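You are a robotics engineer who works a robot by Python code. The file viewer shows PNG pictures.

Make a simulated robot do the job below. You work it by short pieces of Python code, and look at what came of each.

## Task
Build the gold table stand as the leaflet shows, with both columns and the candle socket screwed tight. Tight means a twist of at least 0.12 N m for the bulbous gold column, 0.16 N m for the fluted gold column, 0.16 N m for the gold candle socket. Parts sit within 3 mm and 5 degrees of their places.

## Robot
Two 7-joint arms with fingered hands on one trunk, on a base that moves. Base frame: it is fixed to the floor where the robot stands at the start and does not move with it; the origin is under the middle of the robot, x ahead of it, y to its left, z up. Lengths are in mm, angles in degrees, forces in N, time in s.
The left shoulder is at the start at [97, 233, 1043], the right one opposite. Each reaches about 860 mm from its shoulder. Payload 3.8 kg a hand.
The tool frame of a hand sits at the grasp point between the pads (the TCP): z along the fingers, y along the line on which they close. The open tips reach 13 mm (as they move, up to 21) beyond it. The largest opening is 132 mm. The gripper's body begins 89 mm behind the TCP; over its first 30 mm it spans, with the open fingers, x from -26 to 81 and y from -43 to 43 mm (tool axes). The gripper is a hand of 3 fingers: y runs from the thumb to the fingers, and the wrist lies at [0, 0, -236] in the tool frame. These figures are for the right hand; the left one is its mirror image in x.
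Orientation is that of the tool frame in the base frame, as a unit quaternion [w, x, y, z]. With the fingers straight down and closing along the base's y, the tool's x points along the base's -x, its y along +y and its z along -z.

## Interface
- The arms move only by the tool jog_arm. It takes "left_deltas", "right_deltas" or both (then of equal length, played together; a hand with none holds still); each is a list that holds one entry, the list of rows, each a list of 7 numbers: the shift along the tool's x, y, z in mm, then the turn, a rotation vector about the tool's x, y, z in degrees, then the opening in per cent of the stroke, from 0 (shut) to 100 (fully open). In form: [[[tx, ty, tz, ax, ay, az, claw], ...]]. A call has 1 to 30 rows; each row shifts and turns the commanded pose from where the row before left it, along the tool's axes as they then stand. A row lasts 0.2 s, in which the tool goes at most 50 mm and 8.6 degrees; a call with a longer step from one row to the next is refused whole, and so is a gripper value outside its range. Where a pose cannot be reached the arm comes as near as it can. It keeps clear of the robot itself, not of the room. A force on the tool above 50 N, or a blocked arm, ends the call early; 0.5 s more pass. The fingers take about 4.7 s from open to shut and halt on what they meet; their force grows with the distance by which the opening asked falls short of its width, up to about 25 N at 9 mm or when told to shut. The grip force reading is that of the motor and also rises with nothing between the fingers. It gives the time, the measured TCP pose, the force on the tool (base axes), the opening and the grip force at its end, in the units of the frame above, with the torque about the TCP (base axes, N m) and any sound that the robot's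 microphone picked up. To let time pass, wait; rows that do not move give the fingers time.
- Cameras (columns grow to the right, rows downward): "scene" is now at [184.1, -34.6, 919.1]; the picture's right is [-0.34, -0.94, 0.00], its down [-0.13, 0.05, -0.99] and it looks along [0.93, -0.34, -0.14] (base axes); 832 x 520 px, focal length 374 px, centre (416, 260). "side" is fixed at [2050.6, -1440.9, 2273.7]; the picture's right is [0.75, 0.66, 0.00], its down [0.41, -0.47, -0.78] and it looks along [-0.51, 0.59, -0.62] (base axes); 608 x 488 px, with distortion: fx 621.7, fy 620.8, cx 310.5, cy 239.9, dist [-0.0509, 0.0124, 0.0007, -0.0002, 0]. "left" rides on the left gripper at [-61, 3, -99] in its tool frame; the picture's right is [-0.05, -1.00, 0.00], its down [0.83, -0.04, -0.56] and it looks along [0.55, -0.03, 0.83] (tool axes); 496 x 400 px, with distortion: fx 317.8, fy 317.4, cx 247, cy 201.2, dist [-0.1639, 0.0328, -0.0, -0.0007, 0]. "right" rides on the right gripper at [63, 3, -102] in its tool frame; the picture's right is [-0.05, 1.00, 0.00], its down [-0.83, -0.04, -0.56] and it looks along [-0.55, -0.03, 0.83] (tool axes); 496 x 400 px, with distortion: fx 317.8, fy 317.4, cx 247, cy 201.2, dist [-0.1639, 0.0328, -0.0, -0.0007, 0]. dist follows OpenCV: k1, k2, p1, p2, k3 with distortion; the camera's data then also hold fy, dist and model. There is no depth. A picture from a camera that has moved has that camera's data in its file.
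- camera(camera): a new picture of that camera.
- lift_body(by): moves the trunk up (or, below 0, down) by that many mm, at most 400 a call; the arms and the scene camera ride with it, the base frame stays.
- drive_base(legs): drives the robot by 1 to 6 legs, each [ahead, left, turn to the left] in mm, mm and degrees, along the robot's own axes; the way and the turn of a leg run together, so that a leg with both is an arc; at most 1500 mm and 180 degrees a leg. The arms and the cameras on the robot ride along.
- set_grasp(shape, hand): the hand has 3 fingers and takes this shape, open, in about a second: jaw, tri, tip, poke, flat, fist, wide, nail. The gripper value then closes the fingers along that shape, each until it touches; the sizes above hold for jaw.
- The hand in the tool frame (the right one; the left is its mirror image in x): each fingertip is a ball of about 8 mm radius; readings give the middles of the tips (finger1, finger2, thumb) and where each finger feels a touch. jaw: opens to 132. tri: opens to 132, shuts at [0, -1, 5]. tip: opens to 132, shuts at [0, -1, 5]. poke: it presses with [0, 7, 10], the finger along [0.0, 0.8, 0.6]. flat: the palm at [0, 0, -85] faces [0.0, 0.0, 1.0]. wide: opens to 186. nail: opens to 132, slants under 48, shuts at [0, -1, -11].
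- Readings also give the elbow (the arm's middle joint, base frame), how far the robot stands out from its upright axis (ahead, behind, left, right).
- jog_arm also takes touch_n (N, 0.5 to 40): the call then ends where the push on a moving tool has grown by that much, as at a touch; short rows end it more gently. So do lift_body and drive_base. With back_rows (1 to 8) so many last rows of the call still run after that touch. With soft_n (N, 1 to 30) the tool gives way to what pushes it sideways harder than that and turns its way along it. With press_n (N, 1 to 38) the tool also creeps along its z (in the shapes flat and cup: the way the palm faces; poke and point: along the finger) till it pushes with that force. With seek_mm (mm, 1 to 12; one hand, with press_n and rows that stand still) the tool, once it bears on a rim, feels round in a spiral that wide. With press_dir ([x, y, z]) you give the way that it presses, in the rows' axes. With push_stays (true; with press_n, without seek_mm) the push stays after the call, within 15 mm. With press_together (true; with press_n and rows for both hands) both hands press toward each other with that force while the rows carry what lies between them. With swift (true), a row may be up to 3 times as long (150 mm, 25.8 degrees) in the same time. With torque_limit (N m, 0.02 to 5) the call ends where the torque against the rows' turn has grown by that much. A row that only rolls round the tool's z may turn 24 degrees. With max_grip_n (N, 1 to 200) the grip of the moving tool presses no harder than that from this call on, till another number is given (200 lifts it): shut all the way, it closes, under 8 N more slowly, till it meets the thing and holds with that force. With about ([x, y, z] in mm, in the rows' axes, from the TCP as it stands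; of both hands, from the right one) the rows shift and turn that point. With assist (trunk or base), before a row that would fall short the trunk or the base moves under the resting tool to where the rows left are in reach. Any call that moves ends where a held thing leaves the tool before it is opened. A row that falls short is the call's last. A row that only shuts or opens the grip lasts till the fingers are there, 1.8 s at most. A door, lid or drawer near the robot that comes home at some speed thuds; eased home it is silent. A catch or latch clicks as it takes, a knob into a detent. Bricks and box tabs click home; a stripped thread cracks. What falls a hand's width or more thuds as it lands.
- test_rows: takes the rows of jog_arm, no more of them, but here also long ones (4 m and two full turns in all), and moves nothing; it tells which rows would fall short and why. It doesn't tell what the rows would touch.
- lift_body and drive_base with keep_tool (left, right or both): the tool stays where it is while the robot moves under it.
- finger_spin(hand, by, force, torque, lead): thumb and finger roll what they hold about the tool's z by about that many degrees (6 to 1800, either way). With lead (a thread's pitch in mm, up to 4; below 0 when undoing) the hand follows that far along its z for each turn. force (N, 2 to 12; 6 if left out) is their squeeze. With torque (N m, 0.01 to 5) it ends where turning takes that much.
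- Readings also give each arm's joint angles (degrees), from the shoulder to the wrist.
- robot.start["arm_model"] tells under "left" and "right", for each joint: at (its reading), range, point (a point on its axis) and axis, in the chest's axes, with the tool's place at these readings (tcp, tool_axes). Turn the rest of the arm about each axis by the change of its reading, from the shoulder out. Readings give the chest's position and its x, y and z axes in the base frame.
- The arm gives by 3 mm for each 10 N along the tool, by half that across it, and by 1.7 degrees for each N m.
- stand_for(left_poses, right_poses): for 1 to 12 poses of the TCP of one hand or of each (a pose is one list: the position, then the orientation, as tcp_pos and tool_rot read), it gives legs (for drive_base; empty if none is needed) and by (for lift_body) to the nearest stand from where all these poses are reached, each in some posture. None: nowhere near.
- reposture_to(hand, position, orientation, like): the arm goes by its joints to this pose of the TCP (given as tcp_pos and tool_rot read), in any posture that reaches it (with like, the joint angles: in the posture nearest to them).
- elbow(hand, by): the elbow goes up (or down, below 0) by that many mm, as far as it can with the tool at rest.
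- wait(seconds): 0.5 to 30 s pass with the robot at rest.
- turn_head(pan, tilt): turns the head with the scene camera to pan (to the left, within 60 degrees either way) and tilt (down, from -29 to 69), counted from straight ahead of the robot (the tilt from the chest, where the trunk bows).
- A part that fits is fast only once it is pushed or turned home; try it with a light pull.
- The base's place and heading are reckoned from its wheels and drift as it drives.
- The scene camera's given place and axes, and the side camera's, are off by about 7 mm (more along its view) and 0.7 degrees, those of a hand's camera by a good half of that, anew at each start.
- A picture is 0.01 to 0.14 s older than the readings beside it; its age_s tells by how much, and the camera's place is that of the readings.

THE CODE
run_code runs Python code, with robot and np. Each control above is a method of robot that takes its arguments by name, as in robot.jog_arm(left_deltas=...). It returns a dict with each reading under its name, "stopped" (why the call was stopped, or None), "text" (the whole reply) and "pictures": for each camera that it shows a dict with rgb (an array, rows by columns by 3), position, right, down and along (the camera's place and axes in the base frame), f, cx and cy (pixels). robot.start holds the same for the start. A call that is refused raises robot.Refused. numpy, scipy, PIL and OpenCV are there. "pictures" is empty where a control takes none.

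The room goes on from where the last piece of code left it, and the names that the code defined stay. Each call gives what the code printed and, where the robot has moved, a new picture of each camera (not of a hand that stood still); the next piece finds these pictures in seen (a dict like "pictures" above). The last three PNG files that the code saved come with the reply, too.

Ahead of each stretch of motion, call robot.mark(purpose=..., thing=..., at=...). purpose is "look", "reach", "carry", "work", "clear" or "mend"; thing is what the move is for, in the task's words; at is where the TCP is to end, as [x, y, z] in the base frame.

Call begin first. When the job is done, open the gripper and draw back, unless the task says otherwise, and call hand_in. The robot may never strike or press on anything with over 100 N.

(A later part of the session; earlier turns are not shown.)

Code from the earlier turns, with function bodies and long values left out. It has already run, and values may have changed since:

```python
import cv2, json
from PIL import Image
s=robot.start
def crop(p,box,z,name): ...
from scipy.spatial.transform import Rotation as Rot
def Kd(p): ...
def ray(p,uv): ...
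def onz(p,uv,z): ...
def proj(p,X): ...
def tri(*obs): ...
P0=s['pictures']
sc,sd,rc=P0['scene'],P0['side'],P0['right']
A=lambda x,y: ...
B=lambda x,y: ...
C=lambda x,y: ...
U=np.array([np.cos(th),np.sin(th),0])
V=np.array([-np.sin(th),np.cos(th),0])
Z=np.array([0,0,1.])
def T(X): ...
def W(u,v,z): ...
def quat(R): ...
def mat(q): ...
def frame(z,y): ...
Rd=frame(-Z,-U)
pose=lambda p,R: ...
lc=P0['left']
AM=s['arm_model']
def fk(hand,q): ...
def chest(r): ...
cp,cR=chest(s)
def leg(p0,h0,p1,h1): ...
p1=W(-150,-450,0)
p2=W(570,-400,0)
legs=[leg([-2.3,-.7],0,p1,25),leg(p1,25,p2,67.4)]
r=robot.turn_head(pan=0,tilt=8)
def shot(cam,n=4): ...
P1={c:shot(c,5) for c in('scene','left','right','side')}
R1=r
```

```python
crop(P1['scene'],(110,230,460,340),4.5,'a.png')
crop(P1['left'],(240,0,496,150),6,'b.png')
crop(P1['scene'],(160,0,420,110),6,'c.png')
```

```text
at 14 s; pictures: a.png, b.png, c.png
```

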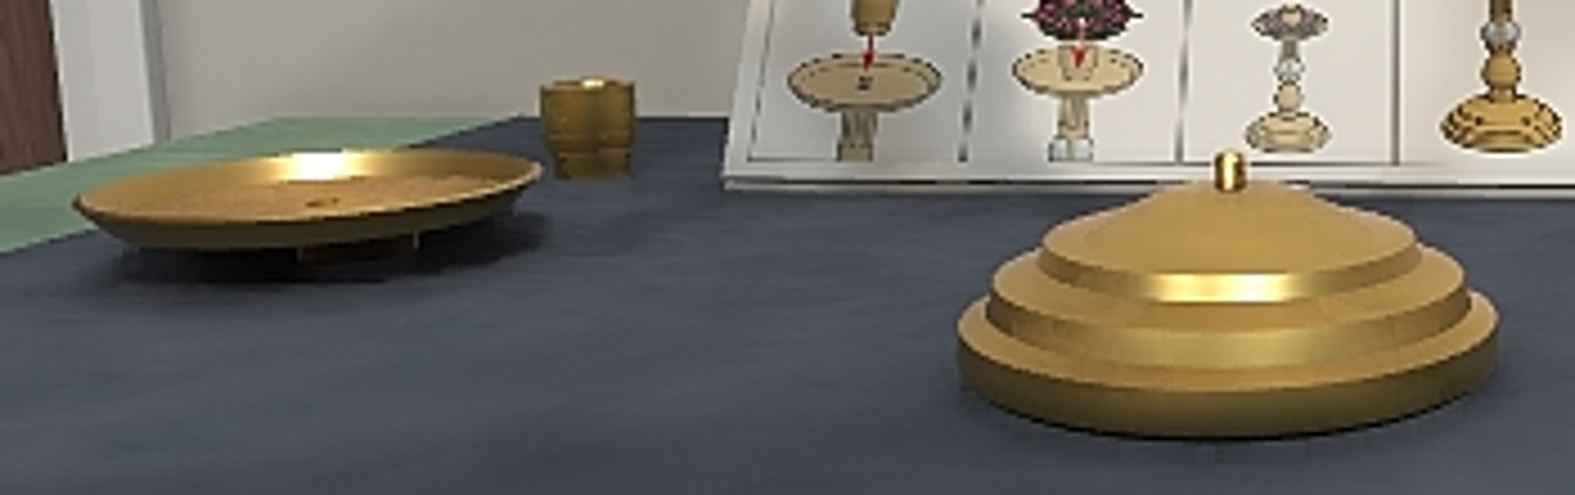

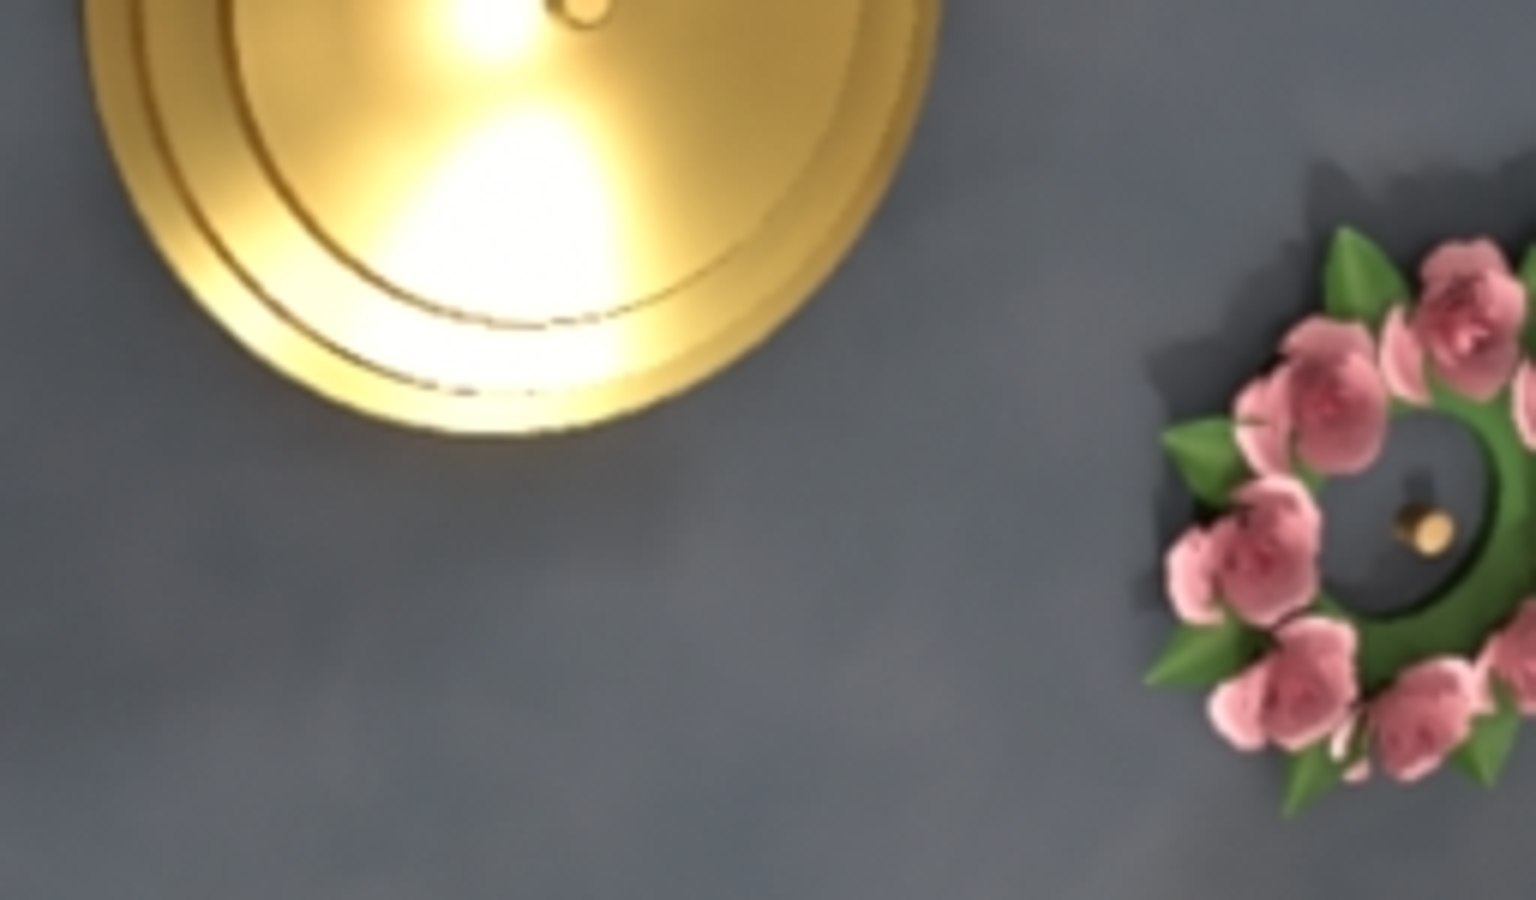

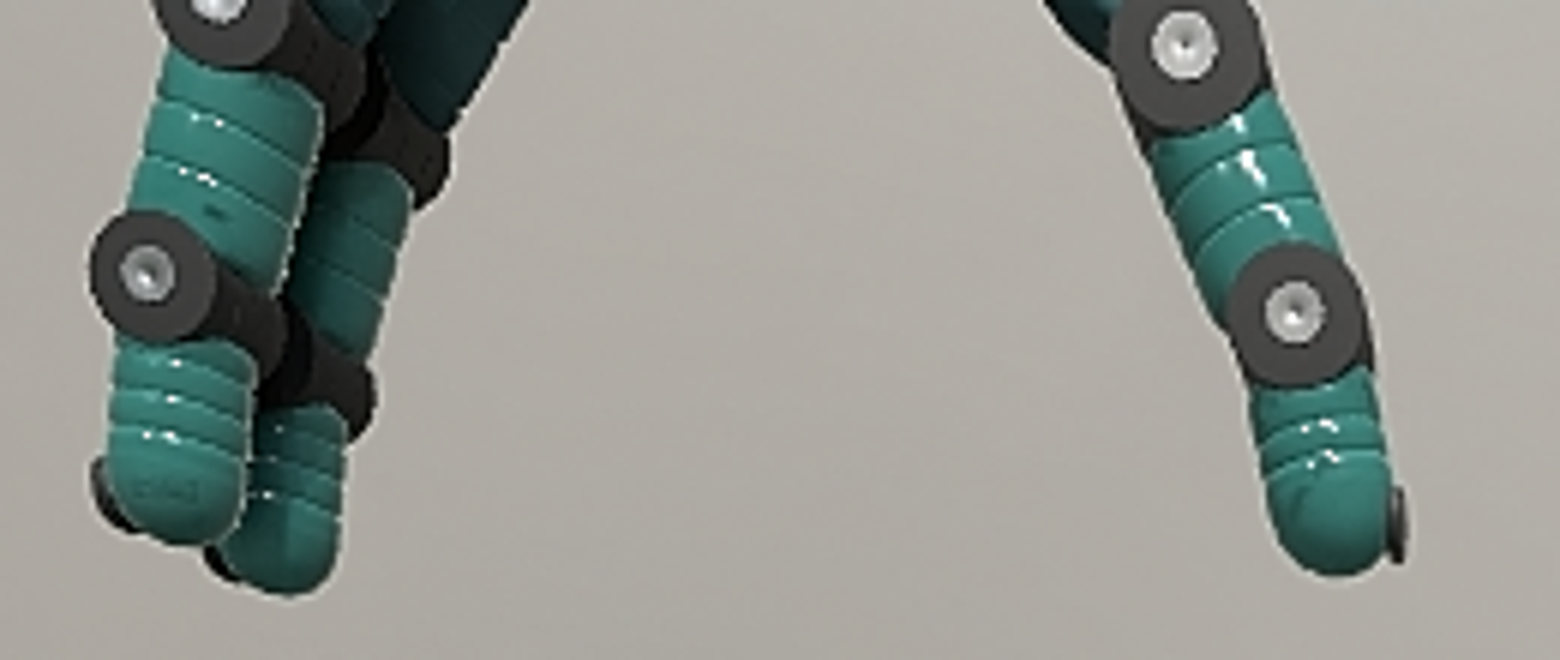

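```python
def tool(r,h): return np.array(r[h+'_tcp_pos']),mat(r[h+'_tool_rot'])
def tips(r,h):
    p,R=tool(r,h);return np.array(r[h+'_fingertips'])@R.T+p
def view(p,box,z,name=None,curves=(),pts=()):
    x0,y0,x1,y1=map(int,box)
    im=np.array(Image.fromarray(p['rgb']).crop((x0,y0,x1,y1)).resize((int((x1-x0)*z),int((y1-y0)*z)),Image.BICUBIC))
    f=lambda uv:(np.atleast_2d(uv)+.5-[x0,y0])*z
    for c in curves:
        for q in f(proj(p,c)):
            if np.abs(q).max()<1e4: cv2.circle(im,(int(q[0]),int(q[1])),1,(255,0,255),-1)
    for X in pts:
        q=f(proj(p,X))[0]
        if np.abs(q).max()<1e4: cv2.drawMarker(im,(int(q[0]),int(q[1])),(255,0,0),cv2.MARKER_CROSS,12,1)
    if name: Image.fromarray(im).save(name)
    return im
def circ(c,r,n=(0,0,1),k=48):
    n=np.array(n,float);n/=np.linalg.norm(n);a=np.cross(n,[.3,.9,.1]);a/=np.linalg.norm(a);b=np.cross(n,a)
    t=np.linspace(0,2*np.pi,k,endpoint=False)[:,None];return np.array(c)+r*(np.cos(t)*a+np.sin(t)*b)
def sph(p,c,r): return circ(c,r,np.array(c)-p['position'])
ims=[]
for h in('left','right'):
    p=P1[h];cs=[sph(p,t,8) for t in tips(R1,h)]
    ims.append(np.hstack([view(p,(0,125,100,235),7,curves=cs),view(p,(380,125,480,235),7,curves=cs)]))
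    print(h,proj(p,tips(R1,h)))
Image.fromarray(ims[0]).save('a.png');Image.fromarray(ims[1]).save('b.png')
p=P1['scene'];view(p,(160,0,420,110),6,'c.png',[sph(p,t,8) for t in tips(R1,'left')]);print(proj(p,tips(R1,'left')))
```

```text
left [[ 47.91673597 145.75104864]
 [ 63.98873425 198.54559293]
 [432.94135825 193.06598822]]
right [[436.23739913 150.19641267]
 [423.23004008 199.99475279]
 [ 66.97944199 195.38690462]]
[[198.76658027  90.57280687]
 [181.76126372  81.44557032]
 [373.77461632  84.4696128 ]]
at 14 s; pictures: a.png, b.png, c.png
```

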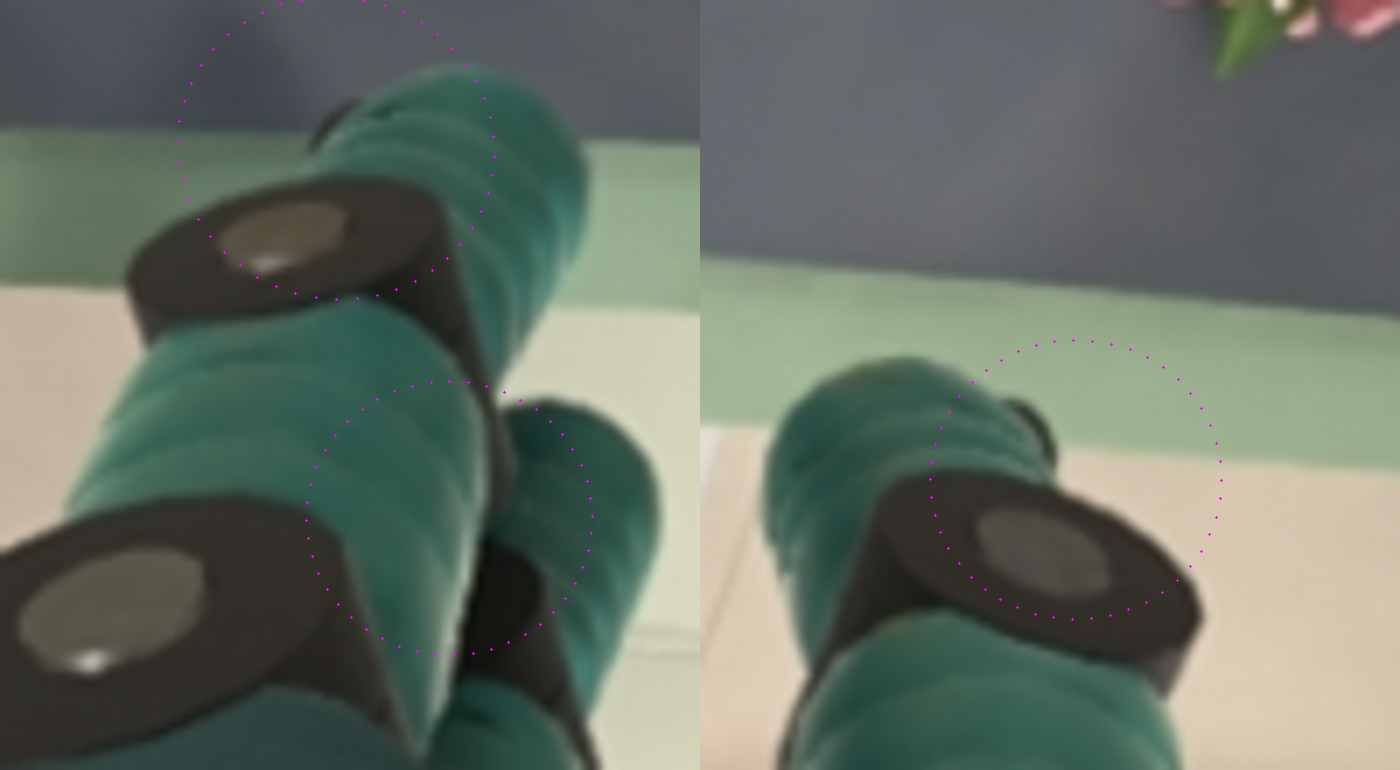

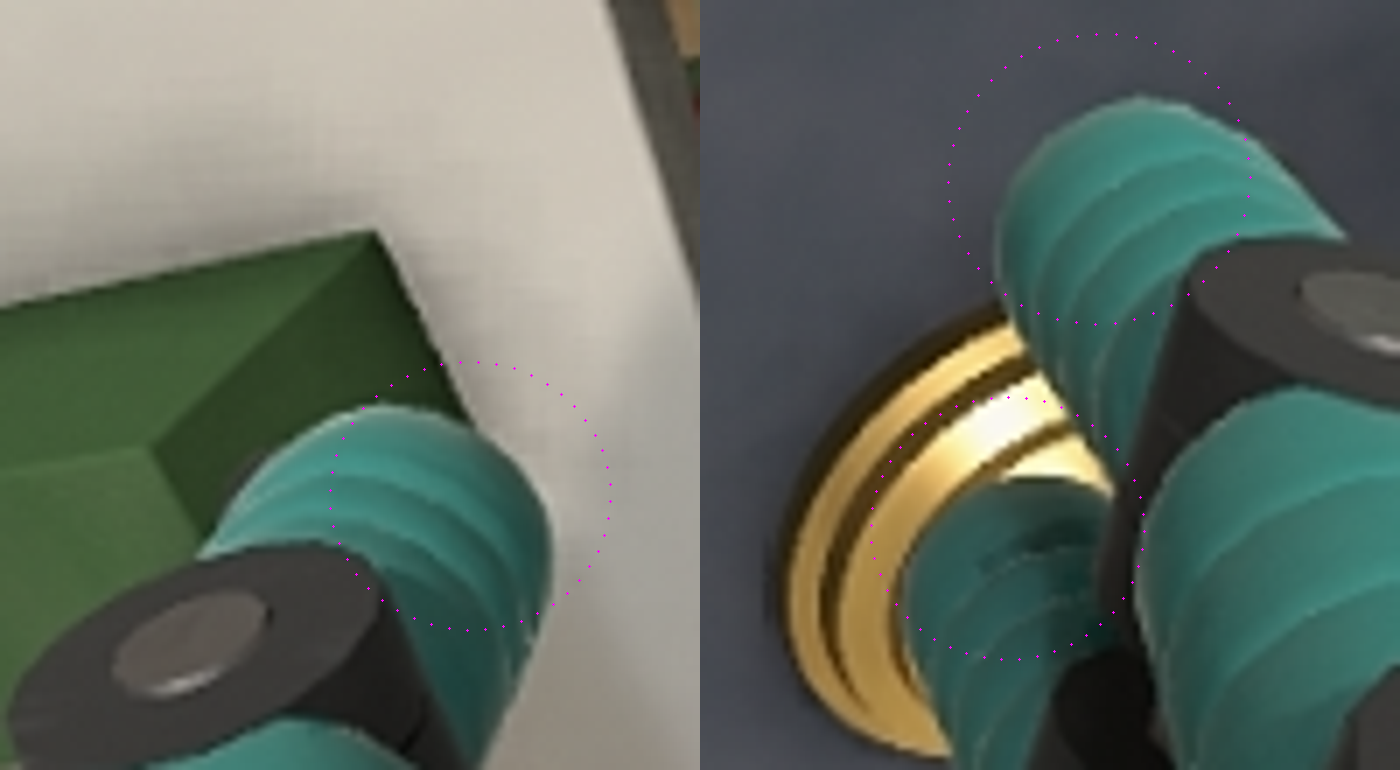

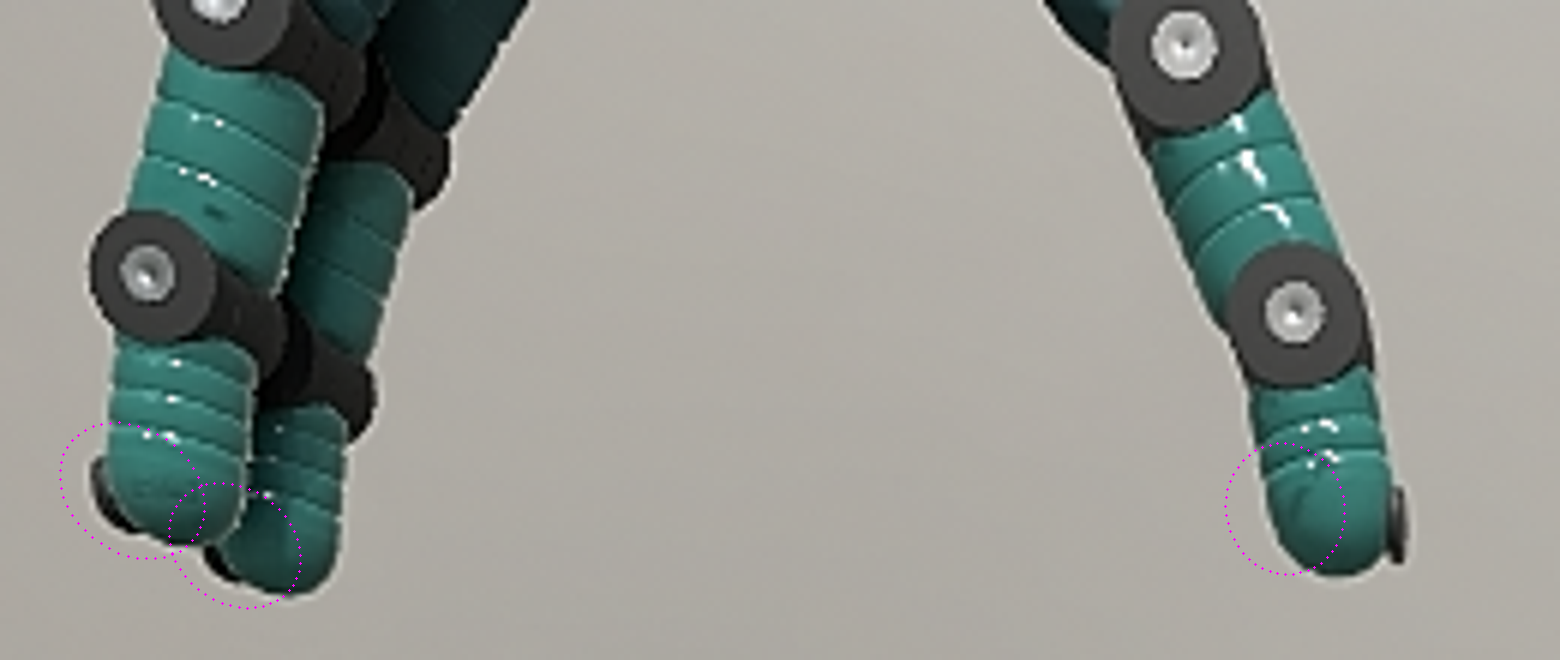

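```python
from scipy.optimize import least_squares
OBS=[]  # (pic,cam,stand,name or xyz,uv,sigma)
def px(box0,z): return lambda x,y:(box0[0]+x/z-.5,box0[1]+y/z-.5)
def add(p,cam,st,d,sig=.5):
    for k,uv in d.items(): OBS.append((p,cam,st,k,uv,sig))
def addk(p,cam,Xs,uvs,sig=1.):
    for X,uv in zip(Xs,uvs):
        if uv is not None: OBS.append((p,cam,None,np.array(X),uv,sig))
addk(P1['left'],'left',tips(R1,'left'),[(63.4,153.8),(74.9,199.6),(408.1,194.1)],1.5)
addk(P1['right'],'right',tips(R1,'right'),[(443.9,159.6),(428.5,211.6),(57.6,202.4)],1.5)
f=px((160,0),6);addk(P1['scene'],'scene',tips(R1,'left'),[f(275,533),f(173,478),f(1327,511)],1.)
add(sd,'side','S',dict(m1=A(95,375),m3=A(1082,705),m4=A(449,957),dish=A(387,345),stud=A(415,525),sock=A(530,291),lbl=A(530,362),lbr=A(763,637),ltl=A(678,95),ltr=A(944,342),bulb=A(538,717),flut=A(605,617),flame=A(705,667),ball=A(977,625),bulbc=A(538,756),flutc=A(605,629)),.9)
add(sc,'scene',0,dict(m1=(522,303.5),dish=B(700,716),stud=B(1035,568),sock=B(315,657),lbl=B(478,717),lbr=B(742,605),ltl=B(78,63),ltr=B(512,218),bulb=B(1117,453),flut=B(935,518),flame=B(930,453),bulbc=B(1116,513),flutc=B(934,533)),.7)
add(rc,'right',0,dict(m1=(222,180),dish=C(771,216),stud=C(354,548),sock=C(1025,318),lbl=C(882,335),lbr=C(553,682)),.8)
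f=px((265,120),6);g=px((490,195),6);h=px((110,230),4.5)
add(P1['scene'],'scene',1,dict(ltl=f(172,36),ltr=f(1457,42),lbl=f(33,898),lbr=f(1541,908),stud=f(710,862),bulb=g(1254,72),bulbc=g(1225,350),flut=g(290,260),flutc=g(288,320),flame=g(824,80),dish=h(321,202),sock=h(587,83),peg=g(485,762)))
f=px((200,120),5)
add(P1['right'],'right',1,dict(bulb=f(217,553),bulbc=f(218,454),flut=f(591,750),flutc=f(586,731),flame=f(210,919),peg=f(625,258),ball=f(293,1131),lbr=f(481,872),m3=f(86,1143),m4=(173,110),lf1=f(824,284),lf2=f(810,158),lf3=f(686,91),lf4=f(536,130),lf0=f(740,394)))
f=px((240,0),6)
add(P1['left'],'left',1,dict(stud=f(587,2),peg=f(1434,533),lf1=f(1160,436),lf2=f(1143,684),lf3=f(1286,818),lf4=f(1490,787),lf0=f(1343,225)))
CAMS=['scene','left','right','side'];CAL={c:np.zeros(6) for c in CAMS};LM={};DR={}
def corr(p,cam,c=None,d=None):
    c=CAL[cam] if c is None else c
    M=np.stack([p['right'],p['down'],p['along']],1);o=p['position']+M@c[:3];M=M@Rot.from_rotvec(np.radians(c[3:])).as_matrix()
    if d is not None:
        Rz=Rot.from_rotvec([0,0,np.radians(d[2])]).as_matrix();c0=np.array([900,-500,0.])
        o=Rz@(o-c0)+c0+[d[0],d[1],0];M=Rz@M
    q=dict(p);q.update(position=o,right=M[:,0],down=M[:,1],along=M[:,2]);return q
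VERT=[('bulb','bulbc'),('flut','flutc')];LEVEL=[('m1','m3'),('m1','m4'),('ltl','ltr'),('lbl','lbr')];KNOWN={}
def bundle(ref,verbose=True):
    names=sorted({o[3] for o in OBS if isinstance(o[3],str)});names=[n for n in names if sum(1 for o in OBS if isinstance(o[3],str) and o[3]==n)>1]
    sts=sorted({o[2] for o in OBS if o[2] not in(None,ref)},key=str)
    for n in names:
        if n not in LM: LM[n]=tri(*[(o[0],o[4]) for o in OBS if isinstance(o[3],str) and o[3]==n])[0]
    x0=np.concatenate([CAL[c] for c in CAMS]+[DR.get(t,np.zeros(3)) for t in sts]+[LM[n] for n in names])
    def un(x):
        k=24+3*len(sts)
        return {c:x[6*i:6*i+6] for i,c in enumerate(CAMS)},{t:x[24+3*i:27+3*i] for i,t in enumerate(sts)},{n:x[k+3*i:k+3*i+3] for i,n in enumerate(names)}
    use=[o for o in OBS if not isinstance(o[3],str) or o[3] in names]
    groups={}
    for o in use: groups.setdefault((id(o[0]),o[2]),[]).append(o)
    use=[o for g in groups.values() for o in g]
    def res(x):
        c,d,l=un(x);out=[]
        for g in groups.values():
            p,cam,st=g[0][:3]
            X=[l[o[3]] if isinstance(o[3],str) else o[3] for o in g]
            out.append(((np.atleast_2d(proj(corr(p,cam,c[cam],d.get(st)),X))-np.array([o[4] for o in g]))/np.array([[o[5]] for o in g])).ravel())
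        for k in CAMS: out.append(c[k]/(np.array([5,5,8,.5,.5,.5])*(1 if k in('scene','side') else .6)))
        for t in sts: out.append(d[t]/np.array([20,20,1.5]))
        for a,b in VERT:
            if a in l and b in l: out.append((l[a]-l[b])[:2]/.3)
        for a,b in LEVEL:
            if a in l and b in l: out.append((l[a]-l[b])[2:]/.5)
        for n,(X,sg) in KNOWN.items():
            if n in l: out.append((l[n]-X)/np.array(sg))
        return np.concatenate(out)
    S=least_squares(res,x0,loss='soft_l1',f_scale=1.5,x_scale='jac')
    c,d,l=un(S.x);CAL.update(c);DR.clear();DR.update(d);LM.update(l)
    sg=un(np.sqrt(np.diag(np.linalg.inv(S.jac.T@S.jac))))
    if verbose:
        for k in c:print(k,c[k].round(2),sg[0][k].round(2))
        for k in d:print('drift',k,d[k].round(2))
        for n in l:print(n,l[n].round(1),T(l[n]),sg[2][n].round(1))
    e=S.fun[:2*len(use)].reshape(-1,2)
    print('rms',np.sqrt((e**2).mean()).round(2),[(o[1],o[2],o[3] if isinstance(o[3],str) else 'tip',(q*o[5]).round(1).tolist()) for o,q in zip(use,e) if np.linalg.norm(q)>2.5])
bundle(1)
```

```text
scene [-3.48 -4.33  1.75 -0.62 -0.33 -0.44] [1.58 0.74 0.8  0.08 0.23 0.09]
left [  3.08  -0.57 -14.37   0.02  -0.08  -0.17] [0.84 0.76 0.82 0.25 0.19 0.18]
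right [ 0.3  -4.11  5.55 -0.11  0.13 -0.18] [0.61 0.55 0.64 0.13 0.14 0.19]
side [-0.02  1.18  0.85 -0.31 -0.11  0.02] [4.9  4.85 7.33 0.18 0.35 0.36]
drift 0 [ 9.1  -1.19  0.44]
drift S [ 4.83 -5.92  0.47]
ball [1374.9  -44.9  826.3] [822.  575.2 826.3] [2.4 4.6 3.2]
bulb [1228.7 -440.   922.7] [838.8 154.2 922.7] [0.9 1.1 0.9]
bulbc [1228.8 -440.   879.4] [838.9 154.2 879.4] [0.9 1.1 0.9]
dish [740.1 -90.3 826.9] [253.4 289.3 826.9] [1.4 2.8 1. ]
flame [1290.5 -313.1  920.9] [847.1 295.1 920.9] [1.4 1.8 1.1]
flut [1171.3 -288.   881. ] [727.5 272.5 881. ] [1.1 1.4 1.1]
flutc [1171.4 -287.9  869.5] [727.5 272.6 869.5] [1.1 1.4 1. ]
lbl [852.6 -10.3 813.9] [326.5 406.4 813.9] [1.5 2.7 1. ]
lbr [1240.9 -167.6  814.2] [745.4 410.4 814.2] [1.6 2.  1.1]
lf0 [1091.  -355.5  821.5] [679.3 179.3 821.5] [1.  1.  1.3]
lf1 [1057.1 -382.7  820.3] [658.4 141.2 820.3] [0.9 1.  1.3]
lf2 [1051.1 -425.6  821. ] [669.4  99.2 821. ] [0.9 1.  1.3]
lf3 [1078.5 -459.8  821.1] [707.8  78.2 821.1] [0.9 1.  1.3]
lf4 [1120.9 -465.3  821.2] [749.   89.4 821.2] [1.  1.1 1.4]
ltl [ 908.3  126.2 1073.5] [ 325.5  553.8 1073.5] [2.  2.9 1.1]
ltr [1297.   -28.7 1073.8] [ 743.8  560.2 1073.8] [2.2 2.6 1.1]
m1 [ 548.  -293.9  808.3] [154.3  27.5 808.3] [3.1 3.4 1.3]
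m3 [1481.9  -48.3  808.3] [922.1 613.2 808.3] [2.6 3.5 1.3]
m4 [1267.3 -583.4  808.3] [929.6  36.7 808.3] [1.4 1.1 1.4]
peg [1109.9 -413.8  817. ] [719.1 132.8 817. ] [0.9 1.  0.9]
sock [805.6  43.3 845.5] [262.5 437.8 845.5] [1.7 2.9 1. ]
stud [ 966.1 -291.2  860.4] [539.2 190.7 860.4] [0.6 0.9 0.8]
rms 0.54 []
at 14 s; pictures: none, as the robot has not moved
```

```python
def rz(p,ax,uv):
    o,v=ray(p,uv);d=np.array(ax[:2])-o[:2];vh=v[:2]/np.linalg.norm(v[:2]);t=d@vh
    return round(float(vh[0]*d[1]-vh[1]*d[0]),1),round(float(o[2]+t*v[2]/np.linalg.norm(v[:2])),1)
p=corr(P1['scene'],'scene');g=px((490,195),6);h=px((110,230),4.5)
for n,f,L in [('bulb',g,[(1224,100,1281,100),(1220,130,1277,130),(1198,330,1256,330),(1110,352,1341,358),(1110,372,1339,380),(1133,400,1301,405),(1044,568,1361,578),(1088,670,1285,690),(1068,690,1297,712),(1064,752,1290,782)]),
 ('flut',g,[(272,290,306,290),(210,320,367,322),(211,331,366,335),(224,365,349,368),(219,530,339,533),(212,545,341,548),(210,590,336,594)]),
 ('flame',g,[(757,200,870,203),(735,480,847,485),(697,485,881,493),(695,572,876,583)]),
 ('stud',h,[(1214,172,1245,172),(1214,188,1245,188),(1175,186,1285,188),(1042,243,1418,243),(1035,262,1424,262),(992,282,1465,280),(985,312,1471,310),(957,328,1498,322),(957,362,1497,357)]),
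 ('sock',h,[(540,86,636,84),(541,135,636,135),(553,155,631,155),(554,176,631,174)]),
 ('dish',h,[(72,203,544,170),(305,203,338,201),(298,258,418,245)])]:
    print(n)
    for a in L: print('  ',rz(p,LM[n],f(*a[:2])),rz(p,LM[n],f(*a[2:])))
view(p,(115,240,265,305),10,'a.png')
view(P1['right'],(235,325,285,370),16,'b.png')
view(P1['side'],(410,275,460,320),16,'c.png')
```

```text
bulb
   (-3.5, 918.4) (3.6, 918.5)
   (-3.6, 913.7) (3.6, 913.9)
   (-3.4, 882.1) (3.9, 882.7)
   (-14.5, 877.7) (14.8, 879.3)
   (-14.3, 874.5) (14.9, 875.8)
   (-10.8, 870.2) (10.6, 871.5)
   (-20.3, 841.2) (20.5, 845.4)
   (-12.8, 824.9) (13.0, 826.1)
   (-15.2, 821.1) (14.9, 822.9)
   (-14.8, 810.5) (15.1, 811.4)
flut
   (-3.3, 875.4) (3.5, 875.7)
   (-15.7, 868.5) (16.0, 869.5)
   (-15.3, 866.2) (15.9, 866.7)
   (-12.3, 858.9) (13.0, 859.5)
   (-11.6, 822.9) (12.9, 824.0)
   (-12.9, 819.5) (13.5, 820.8)
   (-12.8, 809.5) (13.1, 810.7)
flame
   (-10.4, 893.7) (11.3, 893.9)
   (-10.0, 830.6) (11.9, 831.7)
   (-17.5, 828.8) (18.5, 830.6)
   (-16.5, 808.7) (19.2, 810.5)
stud
   (-3.7, 855.6) (3.6, 855.5)
   (-3.8, 851.7) (3.6, 851.6)
   (-13.0, 852.3) (13.1, 851.6)
   (-44.2, 839.9) (45.0, 838.8)
   (-45.9, 835.4) (46.5, 834.2)
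   (-55.8, 831.4) (56.3, 830.3)
   (-57.6, 824.4) (57.8, 823.0)
   (-64.0, 821.2) (64.3, 820.5)
   (-64.3, 813.1) (64.2, 811.9)
sock
   (-16.2, 844.9) (17.4, 844.2)
   (-17.0, 826.0) (16.4, 824.0)
   (-13.4, 817.9) (14.1, 816.2)
   (-13.5, 809.7) (13.7, 808.6)
dish
   (-59.2, 832.8) (60.6, 832.0)
   (-4.2, 826.6) (4.2, 826.4)
   (-7.2, 810.0) (24.3, 810.7)
at 14 s; pictures: a.png, b.png, c.png
```

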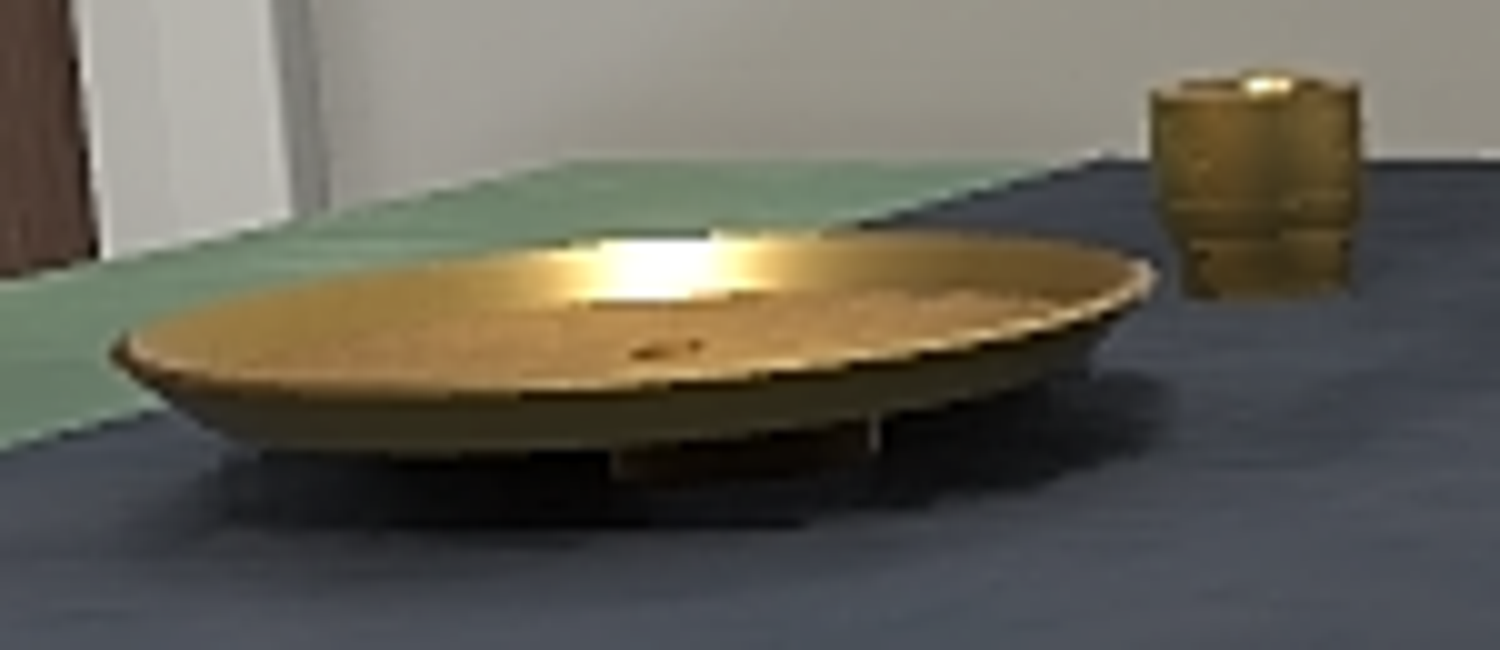

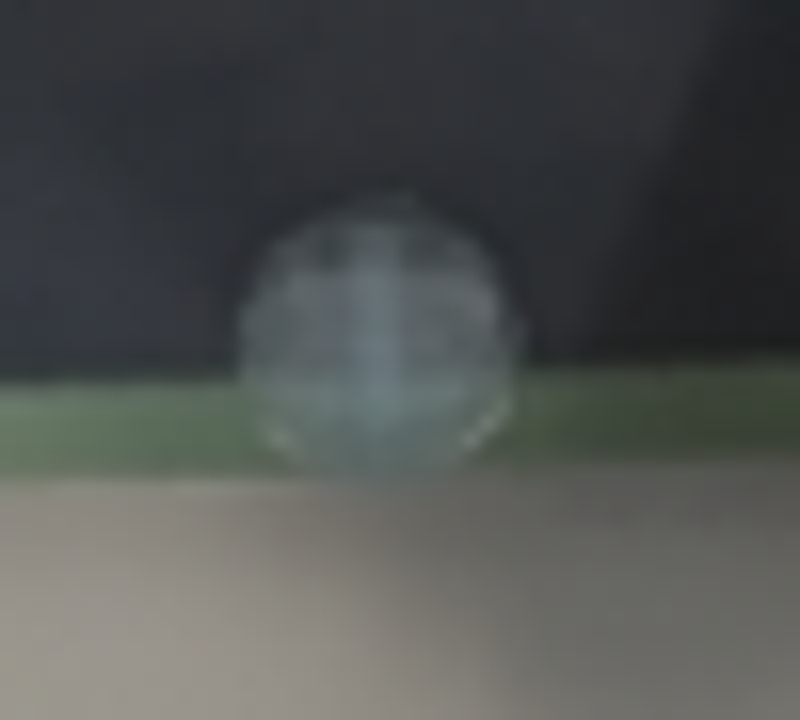

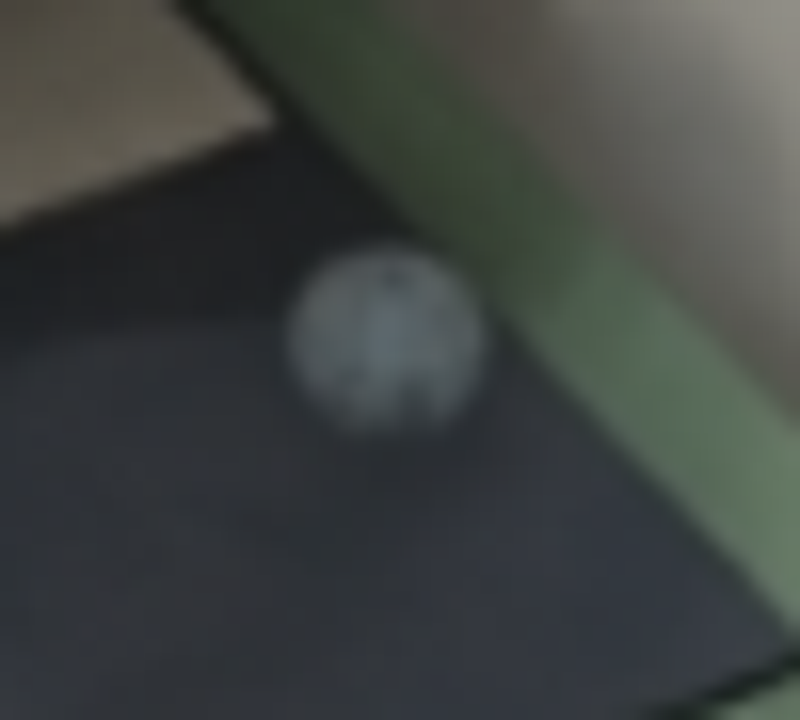

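```python
def ik(hand,p,R,cp,cR,q0,w=.02):
    lo,hi=np.array(AM[hand]['range']).T;pc=cR.T@(p-cp);Rc=cR.T@R;q0=np.clip(q0,lo+.5,hi-.5)
    def res(q):
        a,b,_=fk(hand,q);return np.r_[a-pc,300*Rot.from_matrix(b@Rc.T).as_rotvec(),w*(q-q0)*[1,1,1,1,1,1,.05]]
    S=least_squares(res,q0,bounds=(lo,hi));return S.x,np.linalg.norm(S.fun[:6]),fk(hand,S.x)[2]@cR.T+cp
def tilt(deg,az,yaw=0):
    # fingers lean by deg toward azimuth az (0=+u, 90=+v); yaw turns the plain down pose ccw seen from above
    d=np.cos(np.radians(az))*U+np.sin(np.radians(az))*V
    return Rot.from_rotvec(np.cross(-Z,d)*np.radians(deg)).as_matrix()@Rot.from_rotvec(Z*np.radians(yaw)).as_matrix()@Rd
cp1,cR1=chest(R1);print(T([*R1['robot x, y, heading'][:2],0]),T(cp1))
for adv in(150,180):
    cp=cp1+adv*V;print('adv',adv)
    for hand,n,p,R in [('right','bulb',W(839,154,848),Rd),('right','place',W(539,191,890),Rd),('right','ball35',W(822,575,828),tilt(35,90)),('right','ball40',W(822,575,828),tilt(40,90)),('right','ball45',W(822,575,828),tilt(45,90)),('right','ballp',W(539,191,985),tilt(40,140,50)),('right','flutp',W(539,191,1015),Rd),('right','candp',W(539,191,1140),Rd),('right','wr',W(719,133,820),Rd),
        ('left','hold',W(487,191,845),tilt(50,0)),('left','hold2',W(495,165,845),tilt(50,30,30)),('left','dish',W(253,289,835),Rd),('left','sock',W(262,438,840),Rd),('left','sockp',W(539,191,1065),Rd)]:
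        q,e,pts=ik(hand,p,R,cp,cR1,np.array(R1[hand+'_joint angles']));print(hand,n,q.round(),round(e,1),'elbow',T(pts[3]),'wrist',T(pts[5]))
```

```text
[ 587.3 -396.2    0. ] [ 587.3 -347.6 1033.8]
adv 150
right bulb [ 135.   94. -101.  132.  103.  -78.  -26.] 0.0 elbow [1089.8    1.5 1141.8] wrist [ 839.   154.  1084.3]
right place [140.  39. -90.  99. 112. -80.  -2.] 0.0 elbow [ 832.6  151.8 1167.9] wrist [ 539.   191.  1126.3]
right ball35 [ 122.   50. -102.   50.   94.  -46.  -57.] 0.0 elbow [ 915.8  160.6 1075.5] wrist [ 822.1  439.4 1021.5]
right ball40 [ 121.   53. -101.   58.   83.  -42.  -47.] 0.0 elbow [ 934.4  154.1 1076.1] wrist [ 822.1  423.1 1009. ]
right ball45 [ 119.   56. -100.   64.   71.  -39.  -37.] 0.0 elbow [ 949.5  148.4 1071.9] wrist [822.1 407.9 995. ]
right ballp [139.  62. -78. 130.  82. -61. -30.] 0.0 elbow [ 953.4  114.9 1179.2] wrist [ 655.4   93.4 1166. ]
right flutp [152.  40. -86.  89. 123. -91.  -9.] 0.0 elbow [ 828.8  120.3 1228.4] wrist [ 539.   191.  1251.3]
right candp [ 162.   36.  -85.   68.  130. -106.  -18.] 0.0 elbow [ 799.    83.7 1274.3] wrist [ 539.   191.  1376.3]
right wr [130.  71. -94. 134.  98. -74.  -0.] 0.0 elbow [1006.1  101.4 1134. ] wrist [ 719.   133.  1056.3]
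left hold [ 73.  80. -42. 122. -64.  51. -44.] 0.0 elbow [ 71.6   5.2 992.8] wrist [305.9 191.  996.9]
left hold2 [  45.   39.   -0.  144. -115.   90.    1.] 3.8 elbow [173.8 -42.4 777.7] wrist [337.3  79.  996.7]
left dish [100.  82. -62.  97. -85.  92. -52.] 0.0 elbow [  91.7   37.4 1059.3] wrist [ 253.   289.  1071.4]
left sock [113.  53. -67.  42. -93.  95. -77.] 0.0 elbow [ 222.8  142.6 1050.6] wrist [ 262.   438.  1076.4]
left sockp [135.  48. -56.  94. -67. 115.  -6.] 0.0 elbow [ 278.5  136.6 1165. ] wrist [ 539.   191.  1301.4]
adv 180
right bulb [ 136.   97. -101.  139.  102.  -78.  -22.] 0.0 elbow [1098.2   15.8 1141. ] wrist [ 839.   154.  1084.3]
right place [141.  40. -88. 105. 111. -79.   3.] 0.0 elbow [ 834.5  180.1 1171.8] wrist [ 539.   191.  1126.3]
right ball35 [ 122.   57. -101.   64.   85.  -47.  -47.] 0.0 elbow [ 949.   176.6 1086.9] wrist [ 822.1  439.4 1021.5]
right ball40 [ 121.   59. -100.   70.   75.  -44.  -38.] 0.0 elbow [ 963.5  170.3 1083.7] wrist [ 822.1  423.1 1009. ]
right ball45 [119.  61. -98.  76.  63. -42. -29.] 0.0 elbow [ 975.8  164.8 1077.1] wrist [822.1 407.9 995. ]
right ballp [141.  61. -76. 135.  82. -63. -24.] 0.0 elbow [ 949.6  143.7 1185.3] wrist [ 655.4   93.4 1166. ]
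right flutp [153.  41. -85.  95. 124. -90.  -4.] 0.0 elbow [ 834.3  146.3 1233.9] wrist [ 539.   191.  1251.3]
right candp [ 163.   38.  -83.   75.  132. -105.  -13.] 0.0 elbow [ 810.1  108.5 1280.4] wrist [ 539.   191.  1376.3]
right wr [130.  71. -93. 140.  97. -74.   5.] 0.0 elbow [1007.7  130.  1134.6] wrist [ 719.   133.  1056.3]
left hold [ 78.  87. -51. 128. -61.  43. -45.] 0.0 elbow [  61.6   21.1 1026.3] wrist [305.9 191.  996.9]
left hold2 [  44.   41.    0.  144. -111.   88.    0.] 27.6 elbow [161.1 -19.5 783.5] wrist [330.6 108.  994.3]
left dish [ 99.  87. -62. 104. -84.  90. -49.] 0.0 elbow [  78.4   46.2 1069. ] wrist [ 253.   289.  1071.4]
left sock [109.  61. -65.  58. -92.  96. -69.] 0.0 elbow [ 181.9  151.3 1047.2] wrist [ 262.   438.  1076.4]
left sockp [135.  48. -53.  99. -64. 115.   0.] 0.0 elbow [ 274.7  166.  1163.8] wrist [ 539.1  191.  1301.4]
at 14 s; pictures: none, as the robot has not moved
```

```python
robot.mark(purpose='reach',thing='bulbous gold column',at=[1229,-440,848])
r=robot.drive_base(legs=[[150,0,0]]);print(r['text'])
R2=r;P2={c:shot(c,5) for c in('scene','left','right')}
def sheet(p,cam,names,name,h=11,z=10,cols=6):
    q=corr(p,cam);tiles=[];out={}
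    for n in names:
        X=LM[n];uv=proj(q,X);H,Wd=p['rgb'].shape[:2]
        if (X-q['position'])@q['along']<.5*np.linalg.norm(X-q['position']) or not(0<uv[0]<Wd and 0<uv[1]<H): continue
        x0,y0=int(round(uv[0]))-h,int(round(uv[1]))-h
        im=view(q,(x0,y0,x0+2*h,y0+2*h),z,pts=[X]);cv2.putText(im,n,(3,14),0,.5,(255,255,0),1)
        i=len(tiles);tiles.append(im);out[n]=px((x0-(i%cols)*2*h,y0-(i//cols)*2*h),z)
    while len(tiles)%cols: tiles.append(tiles[0]*0)
    Image.fromarray(np.vstack([np.hstack(tiles[i:i+cols]) for i in range(0,len(tiles),cols)])).save(name);return out
F={c:sheet(P2[c],c,list(LM),n,h=13,z=10) for c,n in zip(('scene','left','right'),('a.png','b.png','c.png'))}
```

```text
clock: 19.2
left_tcp_pos: [919.8, -218.3, 1022.6]
left_tool_rot: [0.0, -0.562, 0.827, 0.0]
left_wrist_force: [0.8, 0.9, 0.2]
left_moment: [0.03, 0.0, -0.03]
left_gripper_width: 131.9
left_grip_force: 0.0
left_shape: jaw
left_fingertips: [[-12.3, 74.1, 5.0], [11.3, 73.9, 5.2], [0.4, -75.0, 3.9]]
left_joint angles: [126.2, 53.9, -55.1, 89.4, -76.4, 115.2, -20.9]
left_elbow: [651.6, -244.4, 1123.4]
right_tcp_pos: [1195.7, -485.1, 1128.8]
right_tool_rot: [0.0, -0.562, 0.827, 0.0]
right_wrist_force: [-0.4, 0.7, 0.4]
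right_moment: [0.02, 0.01, 0.02]
right_gripper_width: 131.9
right_grip_force: 0.1
right_shape: jaw
right_fingertips: [[11.6, 74.2, 4.7], [-11.8, 74.7, 5.0], [-0.6, -74.9, 3.9]]
right_joint angles: [163.4, 87.0, -84.0, 107.5, 133.2, -115.2, -26.0]
right_elbow: [1354.1, -689.9, 1220.7]
trunk travel left (down, up): [-335.0, 147.0]
robot x, y, heading: [831.1, -731.1, 68.2]
stands out: [597.0, 281.0, 422.0, 538.0]
chest position: [849.6, -686.5, 1035.0]
chest axes: [[0.3194, 0.8025, -0.504], [-0.9291, 0.3698, 0.0], [0.1864, 0.4682, 0.8637]]
head pan, tilt: [-0.1, 7.9]
stops so far: 1
stopped in leg 1: the robot was blocked (the scanner: something stands in the base's way); the commanded pose is now the measured one
at 19 s; pictures: scene, right, left, side, a.png, b.png, c.png
```

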